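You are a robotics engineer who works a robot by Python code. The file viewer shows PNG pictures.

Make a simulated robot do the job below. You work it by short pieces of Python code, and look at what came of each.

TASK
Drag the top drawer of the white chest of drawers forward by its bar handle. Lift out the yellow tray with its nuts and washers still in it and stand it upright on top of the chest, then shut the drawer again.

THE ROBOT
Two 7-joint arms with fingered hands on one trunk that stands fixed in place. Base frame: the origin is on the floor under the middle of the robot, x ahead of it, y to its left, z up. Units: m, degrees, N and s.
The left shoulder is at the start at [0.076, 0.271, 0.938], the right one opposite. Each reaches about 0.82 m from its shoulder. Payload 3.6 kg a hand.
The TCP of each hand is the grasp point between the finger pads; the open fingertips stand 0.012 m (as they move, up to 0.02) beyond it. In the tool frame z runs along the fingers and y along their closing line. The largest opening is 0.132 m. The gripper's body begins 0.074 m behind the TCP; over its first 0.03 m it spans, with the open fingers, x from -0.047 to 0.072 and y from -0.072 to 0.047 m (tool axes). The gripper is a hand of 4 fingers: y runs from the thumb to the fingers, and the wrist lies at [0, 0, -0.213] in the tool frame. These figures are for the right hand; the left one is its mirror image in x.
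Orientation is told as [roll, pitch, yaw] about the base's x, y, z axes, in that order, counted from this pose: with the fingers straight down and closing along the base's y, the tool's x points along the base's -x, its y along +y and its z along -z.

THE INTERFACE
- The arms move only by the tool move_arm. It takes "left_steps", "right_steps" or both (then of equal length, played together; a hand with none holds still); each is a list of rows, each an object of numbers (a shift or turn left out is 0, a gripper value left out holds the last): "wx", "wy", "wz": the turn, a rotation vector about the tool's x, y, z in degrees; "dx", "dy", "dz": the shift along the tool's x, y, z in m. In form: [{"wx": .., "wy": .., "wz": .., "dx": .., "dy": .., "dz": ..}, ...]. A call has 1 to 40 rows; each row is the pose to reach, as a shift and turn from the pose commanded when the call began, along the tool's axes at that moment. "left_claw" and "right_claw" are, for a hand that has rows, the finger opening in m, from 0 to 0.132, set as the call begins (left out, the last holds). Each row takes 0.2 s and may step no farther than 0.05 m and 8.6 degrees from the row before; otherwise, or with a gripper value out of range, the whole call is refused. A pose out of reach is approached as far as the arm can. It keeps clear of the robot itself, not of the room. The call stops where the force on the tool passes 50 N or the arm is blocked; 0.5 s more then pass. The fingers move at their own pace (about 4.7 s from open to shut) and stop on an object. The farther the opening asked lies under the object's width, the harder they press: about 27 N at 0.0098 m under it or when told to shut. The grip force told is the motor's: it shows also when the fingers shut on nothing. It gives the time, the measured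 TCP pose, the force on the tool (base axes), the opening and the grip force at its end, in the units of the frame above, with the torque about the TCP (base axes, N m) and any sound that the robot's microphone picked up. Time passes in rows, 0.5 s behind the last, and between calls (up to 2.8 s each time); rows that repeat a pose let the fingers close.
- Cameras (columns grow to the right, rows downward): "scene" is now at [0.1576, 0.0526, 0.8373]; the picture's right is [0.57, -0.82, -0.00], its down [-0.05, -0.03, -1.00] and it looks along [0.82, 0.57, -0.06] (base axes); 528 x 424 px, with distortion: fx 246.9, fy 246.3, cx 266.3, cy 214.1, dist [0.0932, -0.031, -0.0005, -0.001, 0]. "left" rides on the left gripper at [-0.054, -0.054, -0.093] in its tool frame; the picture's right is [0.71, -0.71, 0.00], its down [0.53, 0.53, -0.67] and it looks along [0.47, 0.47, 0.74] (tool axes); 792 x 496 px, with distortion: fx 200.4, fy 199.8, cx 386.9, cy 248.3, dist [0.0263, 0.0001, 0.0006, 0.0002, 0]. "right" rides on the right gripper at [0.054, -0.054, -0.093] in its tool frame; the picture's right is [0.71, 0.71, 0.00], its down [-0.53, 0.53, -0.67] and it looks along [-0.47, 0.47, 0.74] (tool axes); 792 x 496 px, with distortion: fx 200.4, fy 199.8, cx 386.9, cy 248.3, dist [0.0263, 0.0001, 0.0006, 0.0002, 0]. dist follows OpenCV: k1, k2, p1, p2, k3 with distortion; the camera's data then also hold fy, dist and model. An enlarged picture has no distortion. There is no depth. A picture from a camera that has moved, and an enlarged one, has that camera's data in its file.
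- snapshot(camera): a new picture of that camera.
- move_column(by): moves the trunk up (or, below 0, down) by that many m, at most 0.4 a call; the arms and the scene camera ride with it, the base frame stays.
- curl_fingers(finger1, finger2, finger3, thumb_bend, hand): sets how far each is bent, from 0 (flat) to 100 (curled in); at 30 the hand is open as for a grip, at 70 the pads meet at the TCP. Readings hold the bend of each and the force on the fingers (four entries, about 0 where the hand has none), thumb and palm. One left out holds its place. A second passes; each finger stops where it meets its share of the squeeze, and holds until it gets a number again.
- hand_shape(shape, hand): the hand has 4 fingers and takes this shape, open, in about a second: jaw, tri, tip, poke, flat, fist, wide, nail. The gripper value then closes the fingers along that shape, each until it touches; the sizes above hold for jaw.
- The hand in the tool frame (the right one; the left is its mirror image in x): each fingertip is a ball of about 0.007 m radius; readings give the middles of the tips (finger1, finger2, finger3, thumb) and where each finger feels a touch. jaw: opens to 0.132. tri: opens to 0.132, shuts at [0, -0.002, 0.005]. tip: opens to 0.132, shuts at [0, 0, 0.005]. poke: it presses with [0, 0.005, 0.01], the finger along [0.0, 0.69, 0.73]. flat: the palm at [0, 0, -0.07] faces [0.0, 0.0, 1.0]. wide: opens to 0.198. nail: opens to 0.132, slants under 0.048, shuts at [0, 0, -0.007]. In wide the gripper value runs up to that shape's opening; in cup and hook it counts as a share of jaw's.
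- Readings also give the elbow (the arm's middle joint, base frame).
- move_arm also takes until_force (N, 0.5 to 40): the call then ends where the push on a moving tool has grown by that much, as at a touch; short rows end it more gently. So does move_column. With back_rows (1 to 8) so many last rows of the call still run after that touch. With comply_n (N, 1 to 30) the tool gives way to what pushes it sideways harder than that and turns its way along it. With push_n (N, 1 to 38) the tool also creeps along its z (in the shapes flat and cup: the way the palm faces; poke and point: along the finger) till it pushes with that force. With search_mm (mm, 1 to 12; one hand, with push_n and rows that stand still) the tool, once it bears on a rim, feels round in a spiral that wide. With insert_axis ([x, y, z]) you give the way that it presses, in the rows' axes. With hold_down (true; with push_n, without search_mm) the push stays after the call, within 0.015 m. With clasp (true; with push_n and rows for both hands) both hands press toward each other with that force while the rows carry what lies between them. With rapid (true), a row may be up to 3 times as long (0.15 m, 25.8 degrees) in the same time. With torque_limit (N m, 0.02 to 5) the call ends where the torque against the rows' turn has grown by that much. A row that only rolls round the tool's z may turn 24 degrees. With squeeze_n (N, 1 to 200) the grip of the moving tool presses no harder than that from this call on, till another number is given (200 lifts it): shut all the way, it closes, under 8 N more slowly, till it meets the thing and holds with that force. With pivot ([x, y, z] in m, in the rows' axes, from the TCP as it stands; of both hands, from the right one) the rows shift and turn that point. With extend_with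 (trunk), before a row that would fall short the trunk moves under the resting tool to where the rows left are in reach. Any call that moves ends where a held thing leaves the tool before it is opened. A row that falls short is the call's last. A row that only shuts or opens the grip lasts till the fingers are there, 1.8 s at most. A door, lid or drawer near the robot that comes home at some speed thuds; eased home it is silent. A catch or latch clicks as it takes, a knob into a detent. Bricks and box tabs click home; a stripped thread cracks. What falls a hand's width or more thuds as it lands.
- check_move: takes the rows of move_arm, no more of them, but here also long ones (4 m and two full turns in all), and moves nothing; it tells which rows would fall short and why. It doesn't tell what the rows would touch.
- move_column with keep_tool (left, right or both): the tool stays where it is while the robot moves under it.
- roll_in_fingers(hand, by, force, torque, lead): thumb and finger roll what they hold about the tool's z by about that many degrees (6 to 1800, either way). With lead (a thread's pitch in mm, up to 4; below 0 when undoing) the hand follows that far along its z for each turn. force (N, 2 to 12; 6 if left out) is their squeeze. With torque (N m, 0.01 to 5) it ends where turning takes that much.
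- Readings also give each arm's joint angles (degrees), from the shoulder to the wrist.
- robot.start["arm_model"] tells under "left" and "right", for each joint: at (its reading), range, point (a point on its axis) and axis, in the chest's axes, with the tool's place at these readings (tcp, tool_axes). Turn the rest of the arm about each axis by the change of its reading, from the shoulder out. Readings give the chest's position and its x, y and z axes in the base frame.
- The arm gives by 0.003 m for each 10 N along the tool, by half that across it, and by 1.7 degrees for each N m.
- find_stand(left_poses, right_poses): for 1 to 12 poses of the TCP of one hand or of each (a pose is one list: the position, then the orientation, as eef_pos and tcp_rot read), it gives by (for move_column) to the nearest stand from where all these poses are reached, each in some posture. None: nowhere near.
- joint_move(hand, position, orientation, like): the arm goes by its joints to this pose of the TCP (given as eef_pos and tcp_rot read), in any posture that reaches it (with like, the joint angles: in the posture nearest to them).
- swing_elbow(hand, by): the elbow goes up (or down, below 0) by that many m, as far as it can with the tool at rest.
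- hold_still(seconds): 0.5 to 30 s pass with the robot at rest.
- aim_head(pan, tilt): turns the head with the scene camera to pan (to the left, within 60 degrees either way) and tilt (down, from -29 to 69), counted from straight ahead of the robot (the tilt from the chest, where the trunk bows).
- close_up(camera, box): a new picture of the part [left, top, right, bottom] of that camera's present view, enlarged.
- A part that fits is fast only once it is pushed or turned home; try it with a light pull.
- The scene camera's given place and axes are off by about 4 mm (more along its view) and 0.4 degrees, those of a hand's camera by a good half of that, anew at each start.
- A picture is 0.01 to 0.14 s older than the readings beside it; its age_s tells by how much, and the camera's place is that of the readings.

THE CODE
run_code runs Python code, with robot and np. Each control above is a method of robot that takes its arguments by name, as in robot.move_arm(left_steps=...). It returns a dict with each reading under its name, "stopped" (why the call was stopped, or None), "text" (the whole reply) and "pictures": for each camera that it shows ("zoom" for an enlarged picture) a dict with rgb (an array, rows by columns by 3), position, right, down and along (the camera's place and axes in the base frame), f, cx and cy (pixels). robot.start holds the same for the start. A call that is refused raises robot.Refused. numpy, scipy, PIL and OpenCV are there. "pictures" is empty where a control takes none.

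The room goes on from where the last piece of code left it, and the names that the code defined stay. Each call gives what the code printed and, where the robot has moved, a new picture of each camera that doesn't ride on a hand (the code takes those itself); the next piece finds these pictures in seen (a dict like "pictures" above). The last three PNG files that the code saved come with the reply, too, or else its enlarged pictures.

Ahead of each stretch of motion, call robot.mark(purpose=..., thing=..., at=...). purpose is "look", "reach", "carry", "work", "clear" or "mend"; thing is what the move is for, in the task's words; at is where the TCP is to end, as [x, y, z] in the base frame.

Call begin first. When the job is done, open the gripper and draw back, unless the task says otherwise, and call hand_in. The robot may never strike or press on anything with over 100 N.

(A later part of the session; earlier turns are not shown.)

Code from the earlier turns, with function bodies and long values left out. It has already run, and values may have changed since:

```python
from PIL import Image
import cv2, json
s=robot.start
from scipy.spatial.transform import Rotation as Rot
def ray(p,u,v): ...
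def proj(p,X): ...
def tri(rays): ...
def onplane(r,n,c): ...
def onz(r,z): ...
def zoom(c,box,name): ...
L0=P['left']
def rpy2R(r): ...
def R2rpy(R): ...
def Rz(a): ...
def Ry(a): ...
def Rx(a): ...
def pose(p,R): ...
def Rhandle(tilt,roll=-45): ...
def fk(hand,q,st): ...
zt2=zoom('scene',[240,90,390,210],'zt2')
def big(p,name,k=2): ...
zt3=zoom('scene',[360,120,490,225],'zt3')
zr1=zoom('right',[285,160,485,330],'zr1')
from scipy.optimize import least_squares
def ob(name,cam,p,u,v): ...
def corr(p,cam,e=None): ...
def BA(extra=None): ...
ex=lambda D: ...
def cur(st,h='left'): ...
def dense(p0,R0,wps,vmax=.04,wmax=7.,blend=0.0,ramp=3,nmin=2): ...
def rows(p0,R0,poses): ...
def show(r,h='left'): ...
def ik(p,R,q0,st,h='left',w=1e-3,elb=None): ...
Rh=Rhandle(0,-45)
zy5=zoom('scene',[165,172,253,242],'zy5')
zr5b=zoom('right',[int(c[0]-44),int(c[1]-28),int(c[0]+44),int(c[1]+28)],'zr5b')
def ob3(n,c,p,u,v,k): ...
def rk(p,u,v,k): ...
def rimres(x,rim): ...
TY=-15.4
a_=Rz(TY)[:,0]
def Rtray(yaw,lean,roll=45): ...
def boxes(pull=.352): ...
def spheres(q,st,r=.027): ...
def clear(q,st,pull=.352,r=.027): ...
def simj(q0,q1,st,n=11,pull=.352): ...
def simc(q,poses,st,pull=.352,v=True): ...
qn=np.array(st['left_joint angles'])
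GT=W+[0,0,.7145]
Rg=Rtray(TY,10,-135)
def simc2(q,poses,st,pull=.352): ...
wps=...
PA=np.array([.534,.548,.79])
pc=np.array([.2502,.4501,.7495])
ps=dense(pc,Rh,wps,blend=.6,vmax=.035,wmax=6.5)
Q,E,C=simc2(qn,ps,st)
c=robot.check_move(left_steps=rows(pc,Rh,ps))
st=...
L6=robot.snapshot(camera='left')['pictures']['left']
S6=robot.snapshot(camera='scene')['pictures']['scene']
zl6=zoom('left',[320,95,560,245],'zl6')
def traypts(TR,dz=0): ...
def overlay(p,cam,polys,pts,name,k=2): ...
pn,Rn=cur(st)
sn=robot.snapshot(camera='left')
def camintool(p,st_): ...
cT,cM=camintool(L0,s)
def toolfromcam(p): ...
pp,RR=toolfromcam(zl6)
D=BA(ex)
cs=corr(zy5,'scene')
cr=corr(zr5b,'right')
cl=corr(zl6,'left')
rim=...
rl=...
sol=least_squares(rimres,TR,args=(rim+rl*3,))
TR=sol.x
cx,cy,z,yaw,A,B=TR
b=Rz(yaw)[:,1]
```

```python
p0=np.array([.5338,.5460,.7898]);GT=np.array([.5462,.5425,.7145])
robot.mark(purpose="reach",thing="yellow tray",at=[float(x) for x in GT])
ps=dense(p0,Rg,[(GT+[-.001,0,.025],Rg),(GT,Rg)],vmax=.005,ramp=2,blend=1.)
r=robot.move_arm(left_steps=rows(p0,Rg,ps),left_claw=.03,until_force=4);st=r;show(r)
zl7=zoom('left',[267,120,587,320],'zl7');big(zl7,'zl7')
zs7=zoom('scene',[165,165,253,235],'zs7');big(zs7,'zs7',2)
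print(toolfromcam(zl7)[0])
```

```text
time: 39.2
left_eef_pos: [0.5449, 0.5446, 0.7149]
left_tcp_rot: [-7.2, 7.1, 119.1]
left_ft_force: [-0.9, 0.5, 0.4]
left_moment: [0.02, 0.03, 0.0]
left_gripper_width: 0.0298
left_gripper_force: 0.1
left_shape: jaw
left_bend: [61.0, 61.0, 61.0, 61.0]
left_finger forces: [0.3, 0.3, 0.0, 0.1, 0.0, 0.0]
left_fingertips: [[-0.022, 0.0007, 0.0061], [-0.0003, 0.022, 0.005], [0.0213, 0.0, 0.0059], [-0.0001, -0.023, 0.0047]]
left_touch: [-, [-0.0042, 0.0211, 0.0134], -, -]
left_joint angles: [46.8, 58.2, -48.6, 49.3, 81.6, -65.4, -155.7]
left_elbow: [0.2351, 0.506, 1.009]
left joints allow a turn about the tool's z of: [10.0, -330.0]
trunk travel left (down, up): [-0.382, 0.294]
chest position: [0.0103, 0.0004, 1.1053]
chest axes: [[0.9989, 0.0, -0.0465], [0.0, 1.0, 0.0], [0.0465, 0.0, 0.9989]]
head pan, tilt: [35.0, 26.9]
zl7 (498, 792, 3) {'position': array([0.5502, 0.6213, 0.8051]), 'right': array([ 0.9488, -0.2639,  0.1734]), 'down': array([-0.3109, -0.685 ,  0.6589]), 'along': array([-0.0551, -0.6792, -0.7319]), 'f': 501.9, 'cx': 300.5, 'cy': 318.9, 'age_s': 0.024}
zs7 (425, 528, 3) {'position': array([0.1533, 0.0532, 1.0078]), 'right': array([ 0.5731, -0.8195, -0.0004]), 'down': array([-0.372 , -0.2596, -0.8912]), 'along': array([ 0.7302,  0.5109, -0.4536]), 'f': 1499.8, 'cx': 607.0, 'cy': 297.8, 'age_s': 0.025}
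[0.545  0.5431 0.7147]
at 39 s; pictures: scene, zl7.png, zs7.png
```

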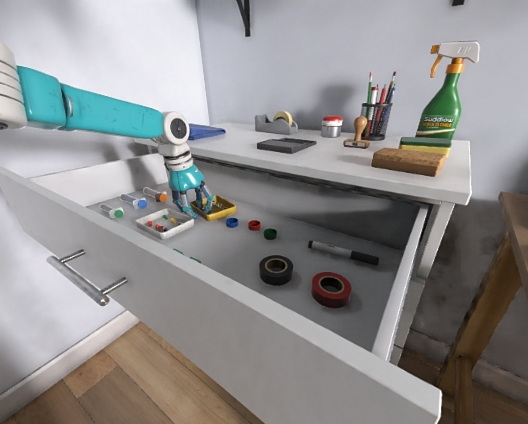

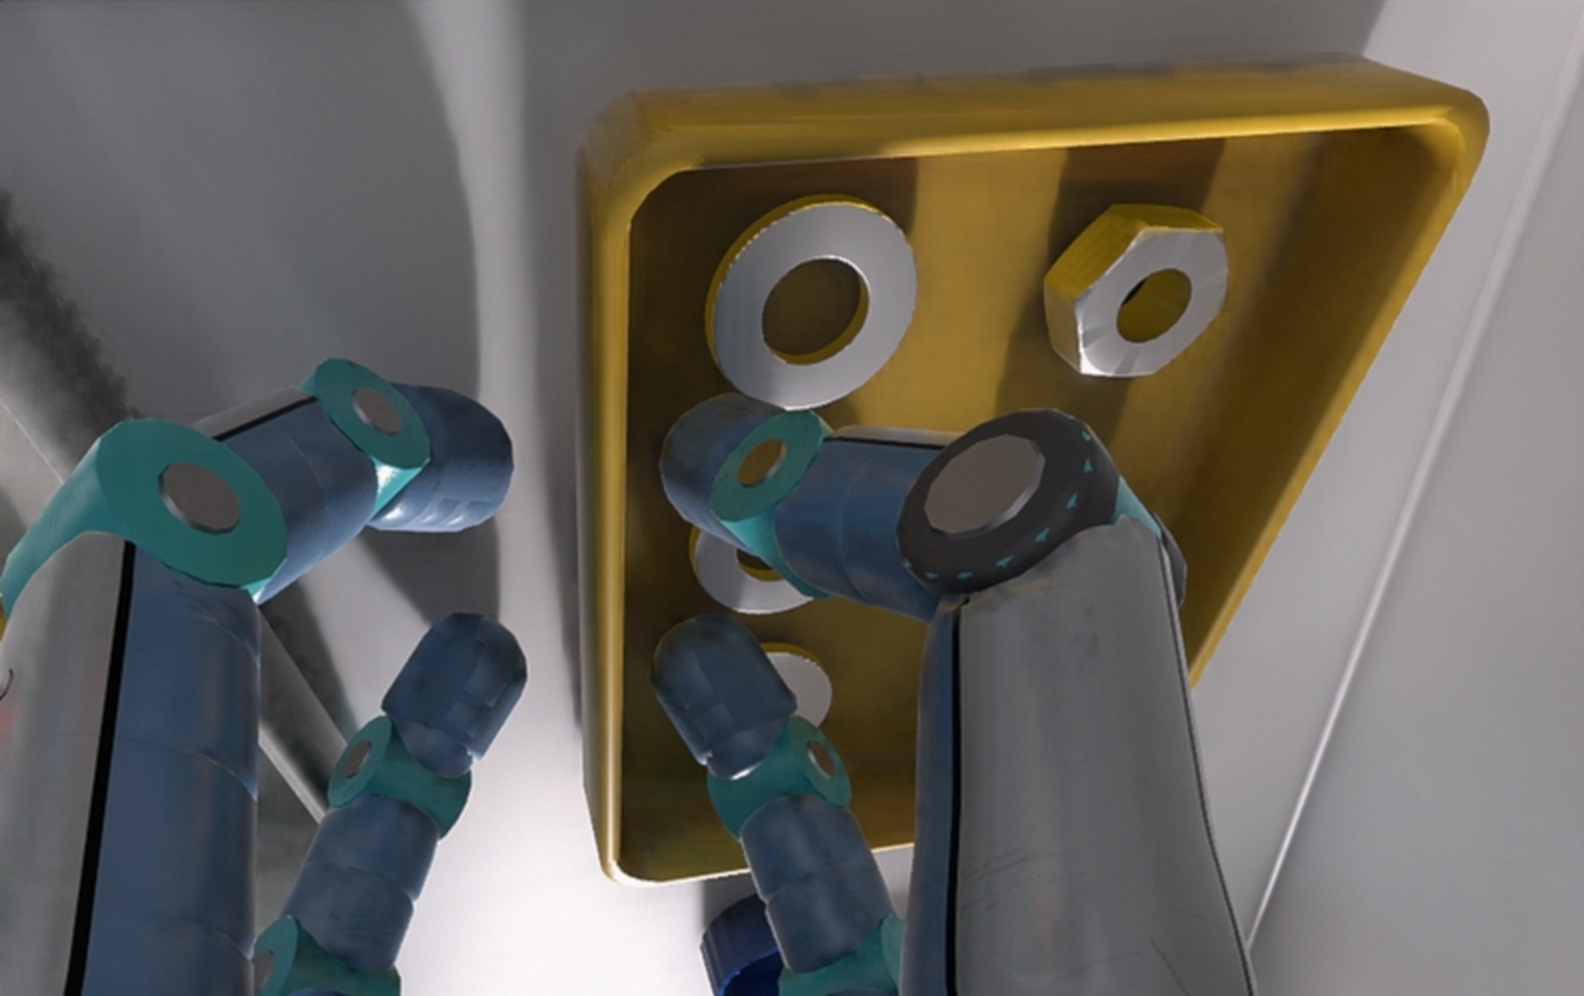

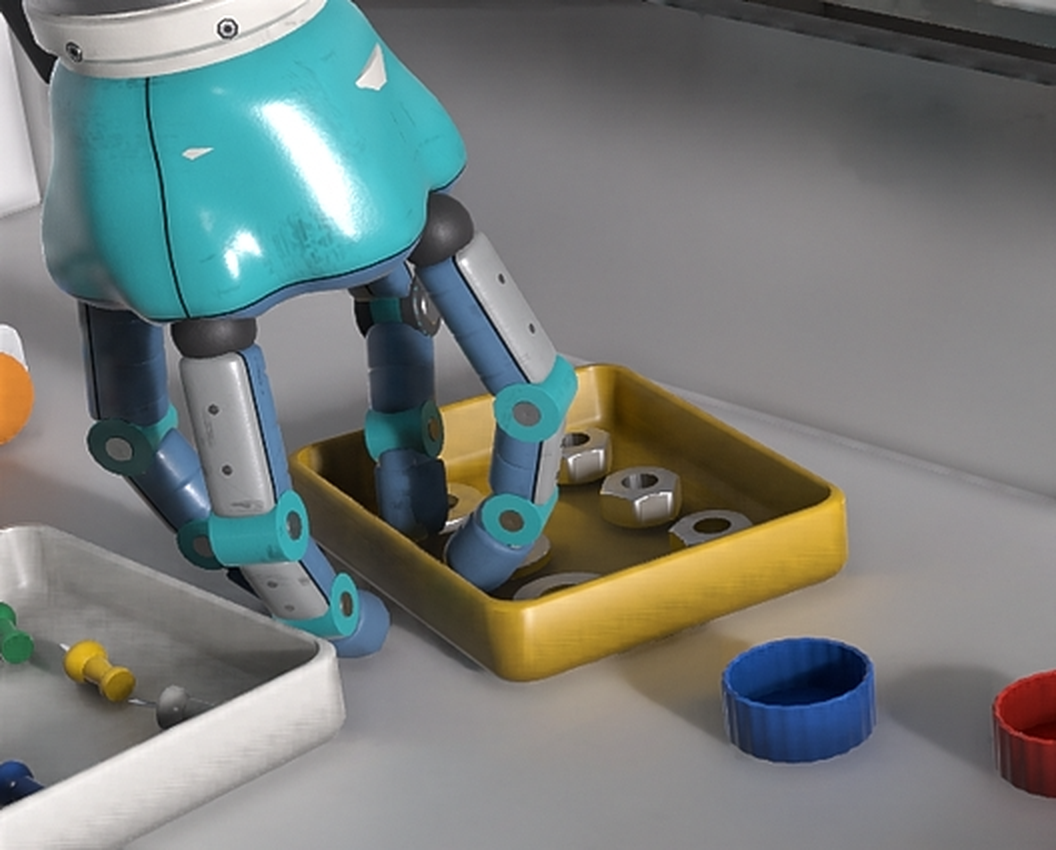

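```python
r=robot.move_arm(left_steps=rows(GT,Rg,[(GT+a_*.001,Rg)]*8),left_claw=0.0);st=r;show(r)
zl8=zoom('left',[267,120,587,320],'zl8');big(zl8,'zl8')
zs8=zoom('scene',[165,165,253,235],'zs8');big(zs8,'zs8',2)
print(toolfromcam(zl8)[0])
```

```text
time: 41.0
left_eef_pos: [0.5453, 0.5448, 0.7146]
left_tcp_rot: [-7.2, 7.0, 119.1]
left_ft_force: [-0.4, 0.1, 0.5]
left_mean force: [-0.16, 0.08, 1.48]
left_moment: [0.02, 0.01, 0.01]
left_gripper_width: 0.0036
left_gripper_force: 26.7
left_shape: jaw
left_bend: [70.0, 70.0, 70.0, 68.0]
left_finger forces: [26.3, 25.7, 23.7, 0.0, 33.4, 0.0]
left_fingertips: [[-0.0087, -0.0003, 0.0054], [0.0008, 0.0063, 0.0051], [0.008, -0.0001, 0.0037], [0.0005, -0.0067, 0.0033]]
left_touch: [[-0.0049, -0.0032, 0.0081], [0.002, 0.0053, 0.0068], [0.0052, 0.0017, 0.0061], [-0.0018, -0.0049, 0.0056]]
left_joint angles: [46.9, 58.1, -48.7, 49.0, 81.5, -65.4, -155.8]
left_elbow: [0.236, 0.5052, 1.0099]
left joints allow a turn about the tool's z of: [10.0, -330.0]
trunk travel left (down, up): [-0.382, 0.294]
chest position: [0.0103, 0.0004, 1.1053]
chest axes: [[0.9989, 0.0, -0.0465], [0.0, 1.0, 0.0], [0.0465, 0.0, 0.9989]]
head pan, tilt: [35.0, 26.9]
zl8 (498, 792, 3) {'position': array([0.5507, 0.6214, 0.805 ]), 'right': array([ 0.9489, -0.2644,  0.1723]), 'down': array([-0.3107, -0.6861,  0.6578]), 'along': array([-0.0557, -0.6778, -0.7332]), 'f': 501.9, 'cx': 300.5, 'cy': 318.9, 'age_s': 0.05}
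zs8 (425, 528, 3) {'position': array([0.1533, 0.0531, 1.0077]), 'right': array([ 0.5731, -0.8195, -0.0004]), 'down': array([-0.3719, -0.2596, -0.8912]), 'along': array([ 0.7302,  0.5109, -0.4536]), 'f': 1499.8, 'cx': 607.0, 'cy': 297.8, 'age_s': 0.05}
[0.5454 0.5434 0.7145]
at 41 s; pictures: scene, zl8.png, zs8.png
```

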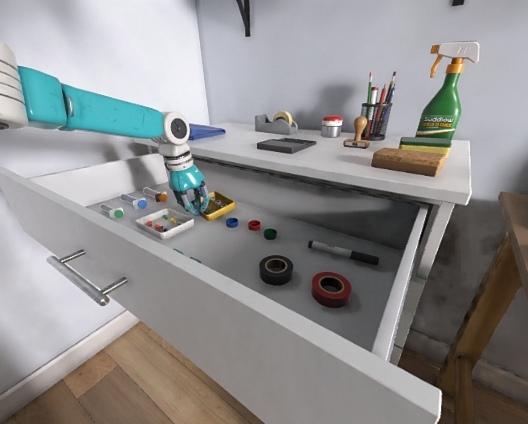

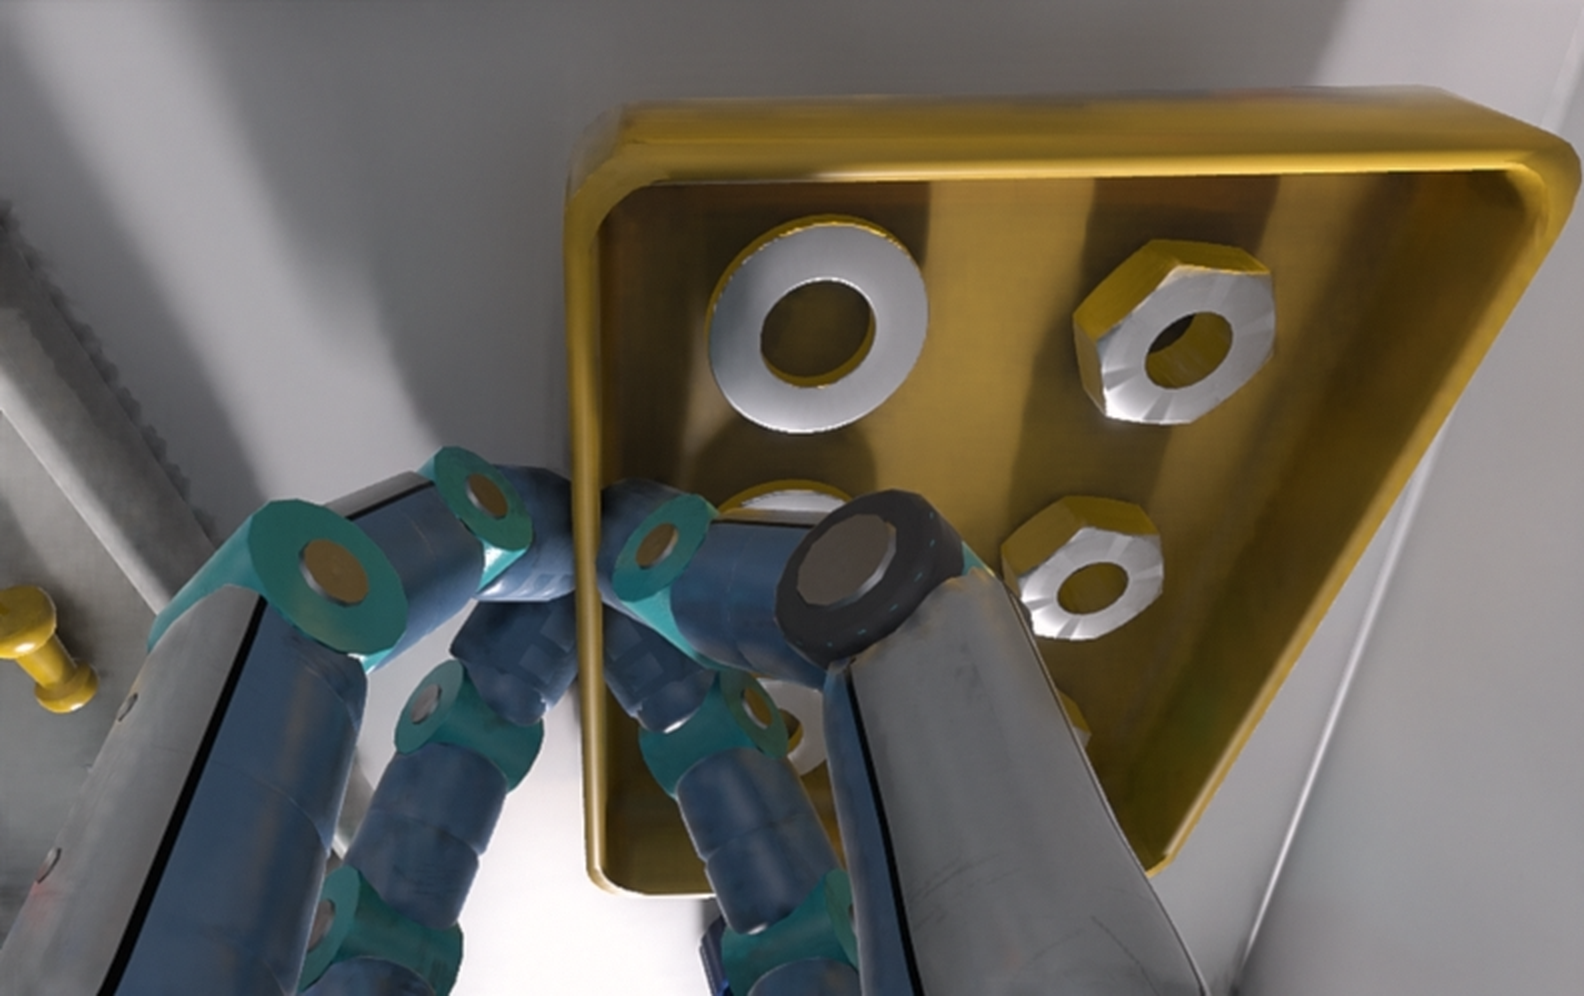

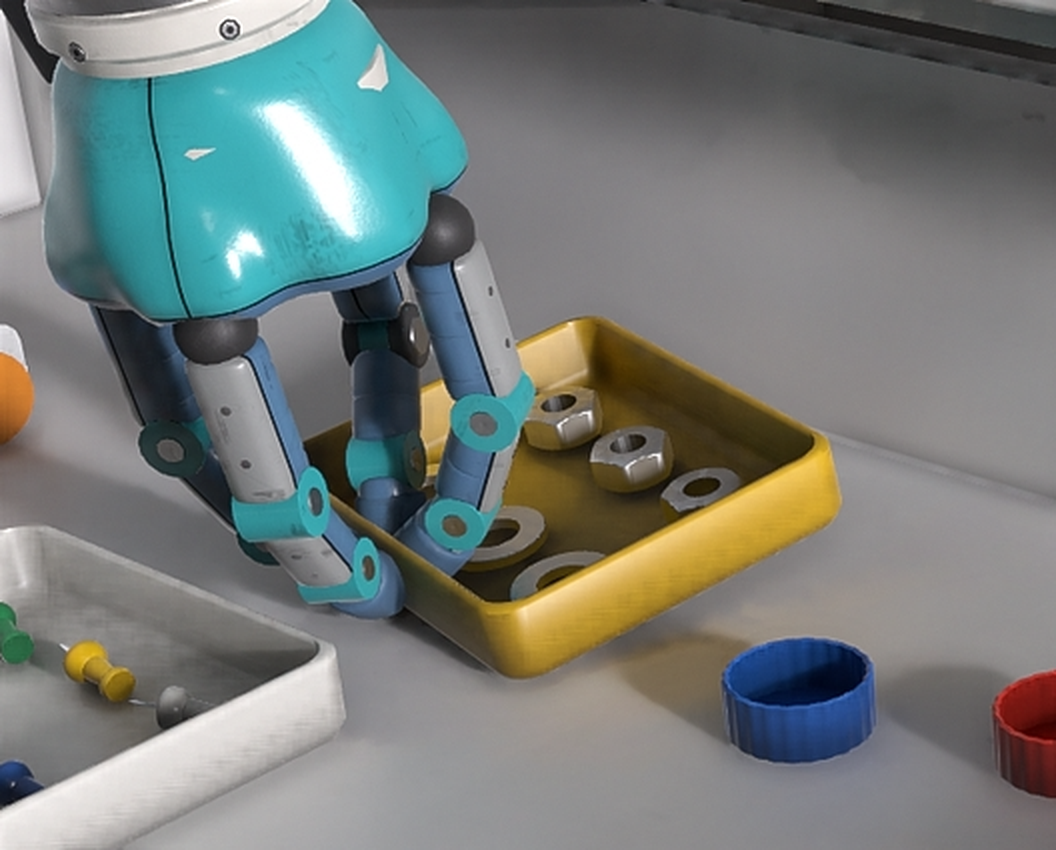

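```python
cx,cy,z,yaw,A,B=TR
T0=np.array([cx,cy,z]);RT0=Rz(yaw)
loc={k:RT0.T@(D[k]-T0) for k in ('nut1','nut2','nut3','wash1','wash2')}
def fittray(pts,rimobs,T,R):
    def f(x):
        Rr=Rot.from_rotvec(x[3:]).as_matrix()@R;t=x[:3];out=[]
        for n,(o,d) in pts: out+=list(np.cross(t+Rr@loc[n]-o,d))
        for s_,r_ in rimobs:
            q=Rr.T@(onplane(r_,Rr[:,2],Rr[:,2]@t)-t)
            out.append([q[0]+A/2,q[0]-A/2,q[1]+B/2,q[1]-B/2][s_])
        return np.array(out)
    sol=least_squares(f,np.r_[T,0,0,0],x_scale=.01);Rr=Rot.from_rotvec(sol.x[3:]).as_matrix()@R
    print('tray',sol.x[:3],Rot.from_matrix(Rr).as_euler('xyz',degrees=True),'res',np.abs(sol.fun).max())
    return sol.x[:3],Rr
cl=corr(zl8,'left');cs=corr(zs8,'scene')
Tt,Rt=fittray([('wash1',rk(cl,818,332,2)),('nut1',rk(cl,1188,350,2)),('nut2',rk(cl,1092,588,2)),('nut1',rk(cs,559,403,2)),('nut2',rk(cs,626,441,2)),('nut3',rk(cs,701,485,2))],
 [(0,rk(cl,582,260,2)),(0,rk(cl,595,840,2)),(3,rk(cl,700,170,2)),(3,rk(cl,1450,159,2)),(1,rk(cl,1520,270,2)),(1,rk(cl,1185,820,2))],T0,RT0)
pg,Rgm=toolfromcam(zl8)
TinT=Rgm.T@(Tt-pg);RinT=Rgm.T@Rt
def traycorners(p,R):
    return np.array([p+R@(TinT+RinT@[sa*.045,sb*.055,dz]) for dz in (0,-.019) for sa,sb in ((-1,-1),(1,-1),(1,1),(-1,1))])
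print(traycorners(pg,Rgm))
ZT=.8577
for n,p,c,uv in [('pad',zt2,'scene',[(61,203),(186,220),(271,187)]),('cork',zt3,'scene',[(62,184),(306,227)]),('stamp',zt2,'scene',[(367,196),(441,204)]),('edge',zt2,'scene',[(0,227),(528,308)])]:
    print(n,[onz(ray(corr(p,c),*a),ZT) for a in uv])
print('cork top',[onz(ray(corr(zr1,'right'),*a),ZT+.03) for a in ((308,194),(267,224))])
```

```text
tray [0.5857 0.5316 0.7256] [ -0.3835  -4.3414 -15.6399] res 0.0010140515876424783
[[0.5276 0.4908 0.7225]
 [0.614  0.4666 0.7294]
 [0.6437 0.5725 0.7286]
 [0.5573 0.5967 0.7218]
 [0.5289 0.4903 0.7036]
 [0.6154 0.4661 0.7104]
 [0.6451 0.572  0.7097]
 [0.5587 0.5962 0.7029]]
pad [array([0.701 , 0.4543, 0.8577]), array([0.7044, 0.3482, 0.8577]), array([0.8427, 0.3461, 0.8577])]
cork [array([0.6902, 0.157 , 0.8577]), array([0.6796, 0.0503, 0.8577])]
stamp [array([0.8509, 0.2692, 0.8577]), array([0.853 , 0.2135, 0.8577])]
edge [array([0.6173, 0.4446, 0.8577]), array([0.6322, 0.1112, 0.8577])]
cork top [array([0.6799, 0.1554, 0.8877]), array([0.741 , 0.1494, 0.8877])]
at 41 s; pictures: none, as the robot has not moved
```

```python
Tt,Rt=fittray([('wash1',rk(cl,818,332,2)),('nut1',rk(cl,1188,350,2)),('nut2',rk(cl,1092,588,2)),('nut1',rk(cs,559,403,2)),('nut2',rk(cs,626,441,2)),('nut3',rk(cs,701,485,2))],
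 [(0,rk(cl,582,260,2)),(0,rk(cl,595,840,2)),(3,rk(cl,700,170,2)),(3,rk(cl,1450,159,2)),(1,rk(cl,1520,270,2)),(1,rk(cl,1185,820,2)),
  (2,rk(cs,545,593,2)),(2,rk(cs,800,459,2)),(1,rk(cs,625,331,2)),(1,rk(cs,800,422,2)),(0,rk(cs,460,591,2)),(0,rk(cs,330,483,2)),(3,rk(cs,550,329,2))],T0,RT0)
TinT=Rgm.T@(Tt-pg);RinT=Rgm.T@Rt
print(traycorners(pg,Rgm))
```

```text
tray [0.5857 0.5313 0.7241] [  0.4431  -8.6154 -14.7131] res 0.002869352180186323
[[0.5288 0.4894 0.717 ]
 [0.6148 0.4668 0.7305]
 [0.6426 0.5732 0.7313]
 [0.5566 0.5958 0.7178]
 [0.5315 0.4888 0.6982]
 [0.6176 0.4662 0.7117]
 [0.6454 0.5726 0.7125]
 [0.5594 0.5952 0.699 ]]
at 41 s; pictures: none, as the robot has not moved
```

```python
p0=np.array([.5458,.5434,.7145])
PL=np.array([.648,.253,.875]);Rp=Rtray(0,3,-135)
PB=np.array([.497,.525,.785]);RBm=Rtray(-14,3,-135)
ps=dense(p0,Rg,[(p0+[-.003,0,.035],Rtray(TY,4,-135)),(PB,RBm)],vmax=.014,wmax=3,blend=.8)
ps2=dense(PB,RBm,[([.497,.36,.92],Rtray(-6,3,-135)),([.56,.262,.925],Rp),(PL+[0,0,.03],Rp),(PL,Rp)],vmax=.025,blend=1.)
c=robot.check_move(left_steps=rows(p0,Rg,ps+ps2));print(len(ps),len(ps2),c['text'])
qe=simc(np.array(st['left_joint angles']),ps+ps2,st)
if 'every row' in c['text']:
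    robot.mark(purpose="carry",thing="yellow tray",at=[float(x) for x in PL])
    r=robot.move_arm(left_steps=rows(p0,Rg,ps));st=r;show(r)
    zl9=zoom('left',[267,120,587,320],'zl9');big(zl9,'zl9')
    zs9=zoom('scene',[150,155,238,225],'zs9');big(zs9,'zs9',2)
```

```text
9 21 every row is in reach
left fingertips at the last pose, as now bent (base frame): [[0.642, 0.26, 0.87], [0.643, 0.249, 0.87], [0.654, 0.248, 0.872], [0.653, 0.259, 0.871]]
[0.545 0.543 0.719] [  48.   58.  -49.   49.   81.  -66. -156.] 0.0 elb [0.24 0.5  1.01] (0.006, 'tip', 'floor')
[0.545 0.543 0.728] [  49.   58.  -50.   49.   81.  -69. -155.] 0.0 elb [0.24 0.5  1.01] (0.016, 'tip', 'floor')
[0.542 0.543 0.741] [  50.   59.  -50.   49.   81.  -72. -154.] 0.0 elb [0.24 0.5  1.02] (0.029, 'tip', 'floor')
[0.537 0.541 0.752] [  51.   60.  -50.   52.   81.  -74. -152.] 0.0 elb [0.24 0.51 1.03] (0.037, 'cam', 'top')
[0.528 0.537 0.761] [  50.   63.  -50.   57.   81.  -75. -149.] 0.0 elb [0.23 0.52 1.03] (0.046, 'cam', 'top')
[0.518 0.533 0.769] [  48.   65.  -50.   63.   81.  -76. -145.] 0.0 elb [0.22 0.53 1.04] (0.056, 'cam', 'top')
[0.507 0.529 0.777] [  47.   68.  -49.   68.   82.  -77. -143.] 0.0 elb [0.21 0.54 1.04] (0.064, 'knuckle', 'top')
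[0.5   0.526 0.782] [  46.   69.  -49.   71.   82.  -77. -141.] 0.0 elb [0.21 0.54 1.05] (0.069, 'knuckle', 'top')
[0.497 0.525 0.785] [  46.   70.  -49.   72.   82.  -77. -140.] 0.0 elb [0.2  0.54 1.05] (0.072, 'knuckle', 'top')
[0.497 0.519 0.79 ] [  46.   71.  -49.   74.   82.  -78. -138.] 0.0 elb [0.2  0.55 1.05] (0.071, 'knuckle', 'top')
[0.497 0.507 0.8  ] [  47.   71.  -49.   77.   82.  -79. -135.] 0.0 elb [0.2  0.55 1.06] (0.07, 'knuckle', 'top')
[0.497 0.488 0.815] [  48.   72.  -48.   80.   82.  -81. -130.] 0.0 elb [0.2  0.55 1.06] (0.07, 'knuckle', 'top')
[0.497 0.47  0.83 ] [  50.   72.  -48.   84.   82.  -83. -126.] 0.0 elb [0.21 0.55 1.07] (0.071, 'knuckle', 'top')
[0.497 0.452 0.845] [  51.   72.  -48.   87.   82.  -85. -122.] 0.0 elb [0.21 0.54 1.07] (0.073, 'knuckle', 'top')
[0.497 0.433 0.86 ] [  53.   71.  -48.   89.   82.  -87. -117.] 0.0 elb [0.22 0.54 1.08] (0.077, 'knuckle', 'top')
[0.497 0.415 0.875] [  55.   71.  -48.   91.   83.  -89. -113.] 0.0 elb [0.22 0.54 1.08] (0.084, 'knuckle', 'top')
[0.497 0.397 0.89 ] [  57.   70.  -47.   93.   83.  -92. -109.] 0.0 elb [0.23 0.53 1.08] (0.093, 'knuckle', 'top')
[0.498 0.378 0.904] [  60.   68.  -47.   94.   83.  -94. -106.] 0.0 elb [0.24 0.53 1.09] (0.098, 'tip', 'top')
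[0.502 0.359 0.914] [  62.   66.  -48.   94.   83.  -96. -102.] 0.0 elb [0.25 0.52 1.09] (0.099, 'tip', 'top')
[0.511 0.34  0.92 ] [ 64.  63. -48.  93.  83. -97. -99.] 0.0 elb [0.26 0.5  1.09] (0.095, 'tip', 'top')
[0.523 0.32  0.922] [ 67.  59. -50.  90.  82. -98. -97.] 0.0 elb [0.28 0.49 1.09] (0.087, 'tip', 'top')
[0.536 0.3   0.923] [ 69.  56. -51.  87.  81. -98. -95.] 0.0 elb [0.29 0.47 1.09] (0.078, 'tip', 'top')
[0.55  0.282 0.923] [ 71.  52. -52.  82.  79. -98. -94.] 0.0 elb [0.31 0.45 1.09] (0.07, 'tip', 'top')
[0.566 0.268 0.922] [ 73.  48. -53.  77.  78. -98. -95.] 0.0 elb [0.32 0.43 1.09] (0.06, 'tip', 'top')
[0.586 0.261 0.919] [ 75.  44. -54.  70.  77. -97. -98.] 0.0 elb [0.33 0.41 1.09] (0.05, 'tip', 'top')
[0.608 0.257 0.914] [  78.   40.  -55.   61.   76.  -96. -102.] 0.0 elb [0.34 0.39 1.09] (0.044, 'tip', 'top')
[0.628 0.255 0.906] [  80.   36.  -56.   51.   75.  -94. -107.] 0.0 elb [0.35 0.36 1.09] (0.035, 'tip', 'top')
[0.641 0.254 0.893] [  81.   32.  -57.   42.   74.  -91. -112.] 0.0 elb [0.35 0.34 1.09] (0.021, 'tip', 'top')
[0.646 0.253 0.881] [  81.   30.  -57.   38.   74.  -90. -114.] 0.0 elb [0.36 0.33 1.09] (0.009, 'tip', 'top')
[0.648 0.253 0.875] [  81.   29.  -57.   36.   74.  -89. -114.] 0.0 elb [0.36 0.33 1.09] (0.003, 'tip', 'top')
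time: 43.3
left_eef_pos: [0.4972, 0.5269, 0.7845]
left_tcp_rot: [-2.0, 2.4, 120.7]
left_ft_force: [1.5, -1.0, -1.1]
left_moment: [0.0, 0.02, -0.01]
left_gripper_width: 0.0037
left_gripper_force: 26.8
left_shape: jaw
left_bend: [70.0, 70.0, 70.0, 68.0]
left_finger forces: [26.1, 26.8, 24.3, 0.0, 32.5, 0.0]
left_fingertips: [[-0.0073, 0.0001, 0.0045], [0.0008, 0.0063, 0.0051], [0.008, -0.0001, 0.0037], [0.0005, -0.0067, 0.0033]]
left_touch: [[-0.0048, -0.0013, 0.0066], [0.0021, 0.0051, 0.0071], [0.005, 0.002, 0.0071], [-0.0019, -0.0053, 0.0051]]
left_joint angles: [45.6, 70.3, -47.8, 72.2, 82.3, -77.7, -140.4]
left_elbow: [0.2011, 0.5429, 1.049]
left joints allow a turn about the tool's z of: [30.0, -310.0]
trunk travel left (down, up): [-0.382, 0.294]
chest position: [0.0105, 0.0005, 1.1053]
chest axes: [[0.9989, 0.0, -0.0467], [0.0, 1.0, -0.0001], [0.0467, 0.0001, 0.9989]]
head pan, tilt: [35.0, 26.9]
zl9 (498, 792, 3) {'position': array([0.5118, 0.6018, 0.874 ]), 'right': array([ 0.9687, -0.2429,  0.0519]), 'down': array([-0.2141, -0.7107,  0.6701]), 'along': array([-0.1258, -0.6602, -0.7405]), 'f': 501.9, 'cx': 300.5, 'cy': 318.9, 'age_s': 0.044}
zs9 (425, 528, 3) {'position': array([0.1534, 0.0533, 1.0077]), 'right': array([ 0.5731, -0.8195, -0.0005]), 'down': array([-0.3721, -0.2597, -0.8911]), 'along': array([ 0.7302,  0.5108, -0.4538]), 'f': 1504.8, 'cx': 697.2, 'cy': 358.3, 'age_s': 0.045}
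at 43 s; pictures: scene, zl9.png, zs9.png
```

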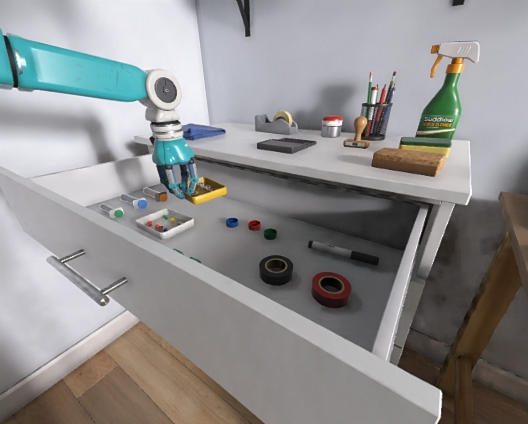

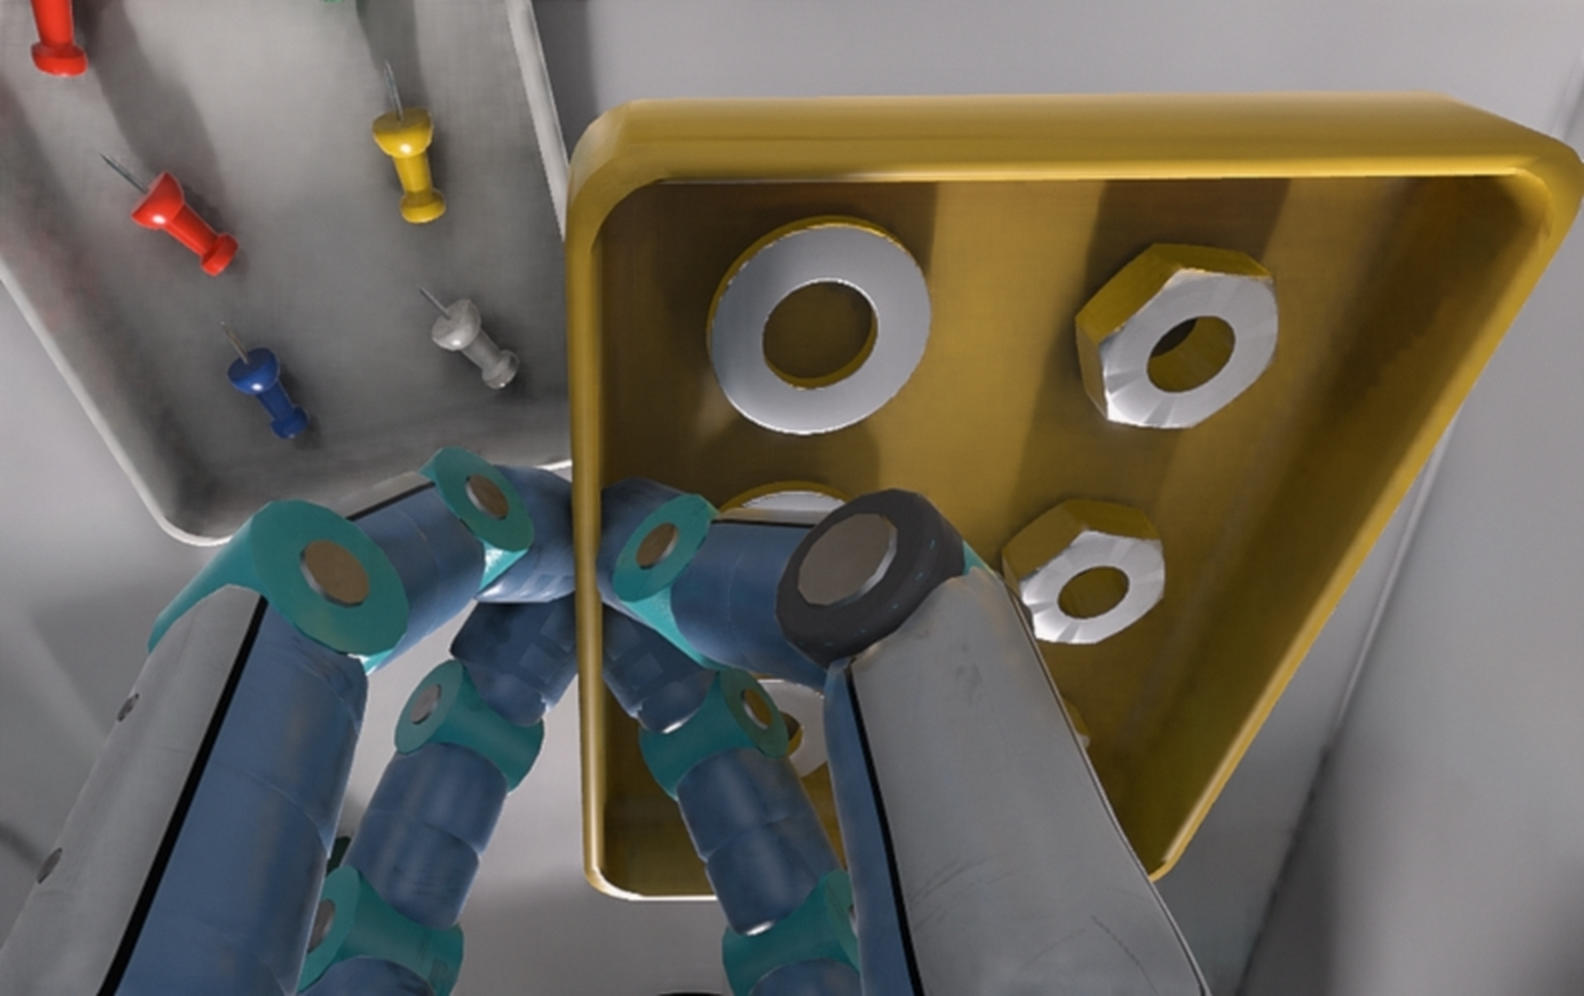

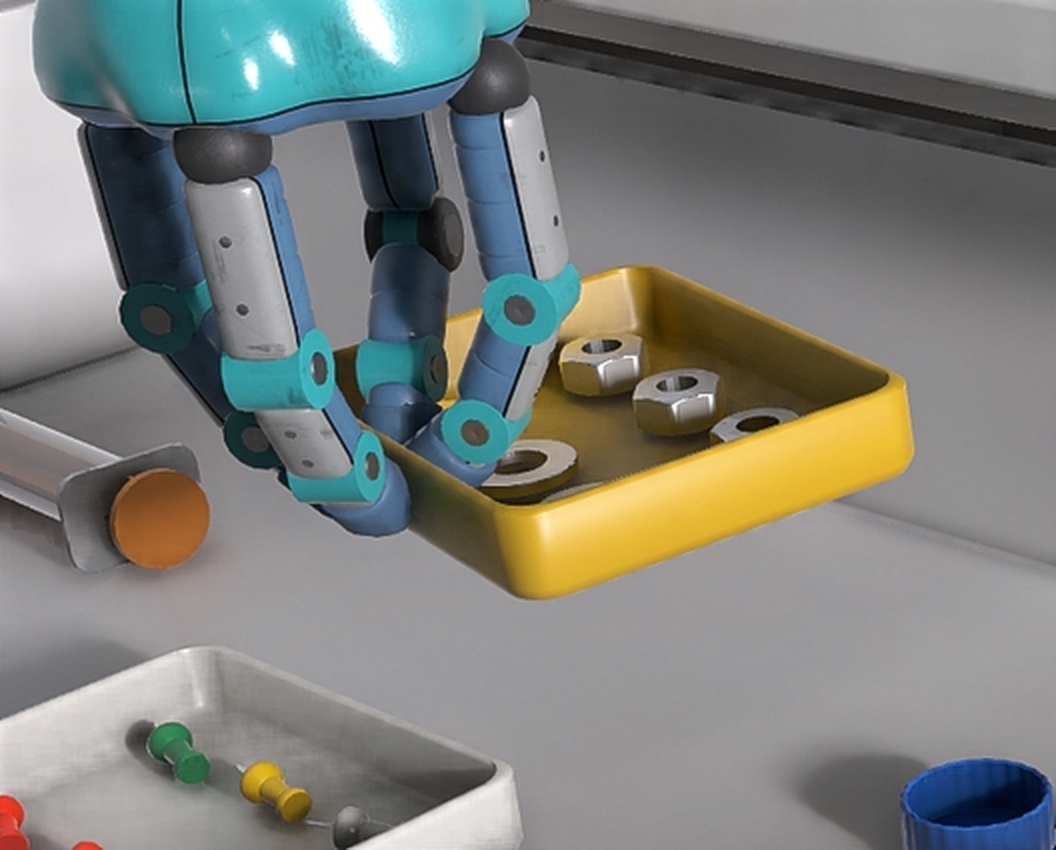

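```python
p0=np.array([.4972,.526,.7845]);PL=np.array([.651,.253,.8742]);Rp=Rtray(-.5,3,-135)
PH=PL+[-.002,0,.016]
ps=dense(p0,RBm,[([.497,.39,.905],Rtray(-7,3,-135)),([.565,.262,.92],Rp),(PL+[-.008,0,.038],Rp),(PH,Rp)],vmax=.025,blend=1.)
mn=9
for p,R in ps:
    Cn=traycorners(p,R);lo,hi=boxes()['top'];d=np.linalg.norm(Cn-np.clip(Cn,lo,hi),axis=1).min();mn=min(mn,d)
    print(p.round(3),round(d,3),Cn[:,0].max().round(3),Cn[:,1].max().round(3),Cn[:,2].min().round(3))
c=robot.check_move(left_steps=rows(p0,RBm,ps+[(PL-[0,0,.004],Rp)]));print(c['text'])
if 'every row' in c['text'] and mn>.012:
    robot.mark(purpose="carry",thing="yellow tray",at=[float(x) for x in PL])
    r=robot.move_arm(left_steps=rows(p0,RBm,ps));st=r;show(r)
    L10=robot.snapshot(camera='left')['pictures']['left'];big(L10,'L10')
    zs10=zoom('scene',[280,100,400,196],'zs10');big(zs10,'zs10',3)
```

```text
[0.497 0.52  0.79 ] 0.043 0.595 0.573 0.774
[0.497 0.508 0.8  ] 0.035 0.595 0.561 0.784
[0.497 0.49  0.816] 0.025 0.594 0.543 0.8
[0.497 0.472 0.832] 0.024 0.594 0.526 0.816
[0.497 0.455 0.848] 0.024 0.593 0.508 0.832
[0.497 0.437 0.864] 0.024 0.593 0.49 0.847
[0.497 0.419 0.879] 0.026 0.592 0.472 0.863
[0.499 0.401 0.893] 0.032 0.593 0.454 0.877
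[0.504 0.381 0.903] 0.037 0.597 0.435 0.886
[0.513 0.361 0.908] 0.039 0.605 0.415 0.892
[0.524 0.34  0.911] 0.04 0.615 0.394 0.895
[0.535 0.319 0.913] 0.042 0.625 0.373 0.897
[0.546 0.299 0.916] 0.044 0.636 0.352 0.899
[0.559 0.28  0.917] 0.046 0.648 0.334 0.901
[0.575 0.267 0.918] 0.046 0.663 0.32 0.902
[0.595 0.26  0.917] 0.045 0.684 0.314 0.9
[0.617 0.256 0.913] 0.039 0.706 0.31 0.897
[0.635 0.254 0.904] 0.03 0.724 0.308 0.888
[0.645 0.253 0.895] 0.021 0.734 0.307 0.879
[0.649 0.253 0.89 ] 0.016 0.738 0.307 0.874
every row is in reach
left fingertips at the last pose, as now bent (base frame): [[0.646, 0.258, 0.866], [0.646, 0.248, 0.866], [0.656, 0.247, 0.867], [0.656, 0.258, 0.867]]
time: 47.8
left_eef_pos: [0.6499, 0.2507, 0.8899]
left_tcp_rot: [-2.2, 2.3, 134.3]
left_ft_force: [0.2, -0.1, -0.1]
left_moment: [0.0, 0.04, 0.0]
left_gripper_width: 0.0033
left_gripper_force: 27.0
left_shape: jaw
left_bend: [70.0, 70.0, 70.0, 69.0]
left_finger forces: [27.5, 27.3, 24.7, 0.0, 35.5, 0.0]
left_fingertips: [[-0.0073, 0.0001, 0.0045], [0.0008, 0.0063, 0.0051], [0.008, -0.0001, 0.0037], [0.0005, -0.0067, 0.0033]]
left_touch: [[-0.005, -0.0017, 0.0071], [0.0016, 0.0048, 0.0073], [0.0052, 0.0025, 0.0072], [-0.0019, -0.005, 0.0056]]
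left_joint angles: [81.8, 30.2, -55.7, 37.5, 73.1, -90.8, -114.5]
left_elbow: [0.3593, 0.3287, 1.0938]
left joints allow a turn about the tool's z of: [50.0, -290.0]
trunk travel left (down, up): [-0.382, 0.294]
chest position: [0.0111, -0.0002, 1.1042]
chest axes: [[0.9989, 0.0, -0.0473], [0.0, 1.0, 0.0], [0.0473, 0.0, 0.9989]]
head pan, tilt: [35.0, 26.9]
zs10 (425, 528, 3) {'position': array([0.1536, 0.0532, 1.0067]), 'right': array([ 0.573 , -0.8195, -0.0006]), 'down': array([-0.3723, -0.2596, -0.8911]), 'along': array([ 0.7301,  0.5108, -0.4539]), 'f': 1109.2, 'cx': -60.1, 'cy': 504.2, 'age_s': 0.033}
at 48 s; pictures: scene, L10.png, zs10.png
```

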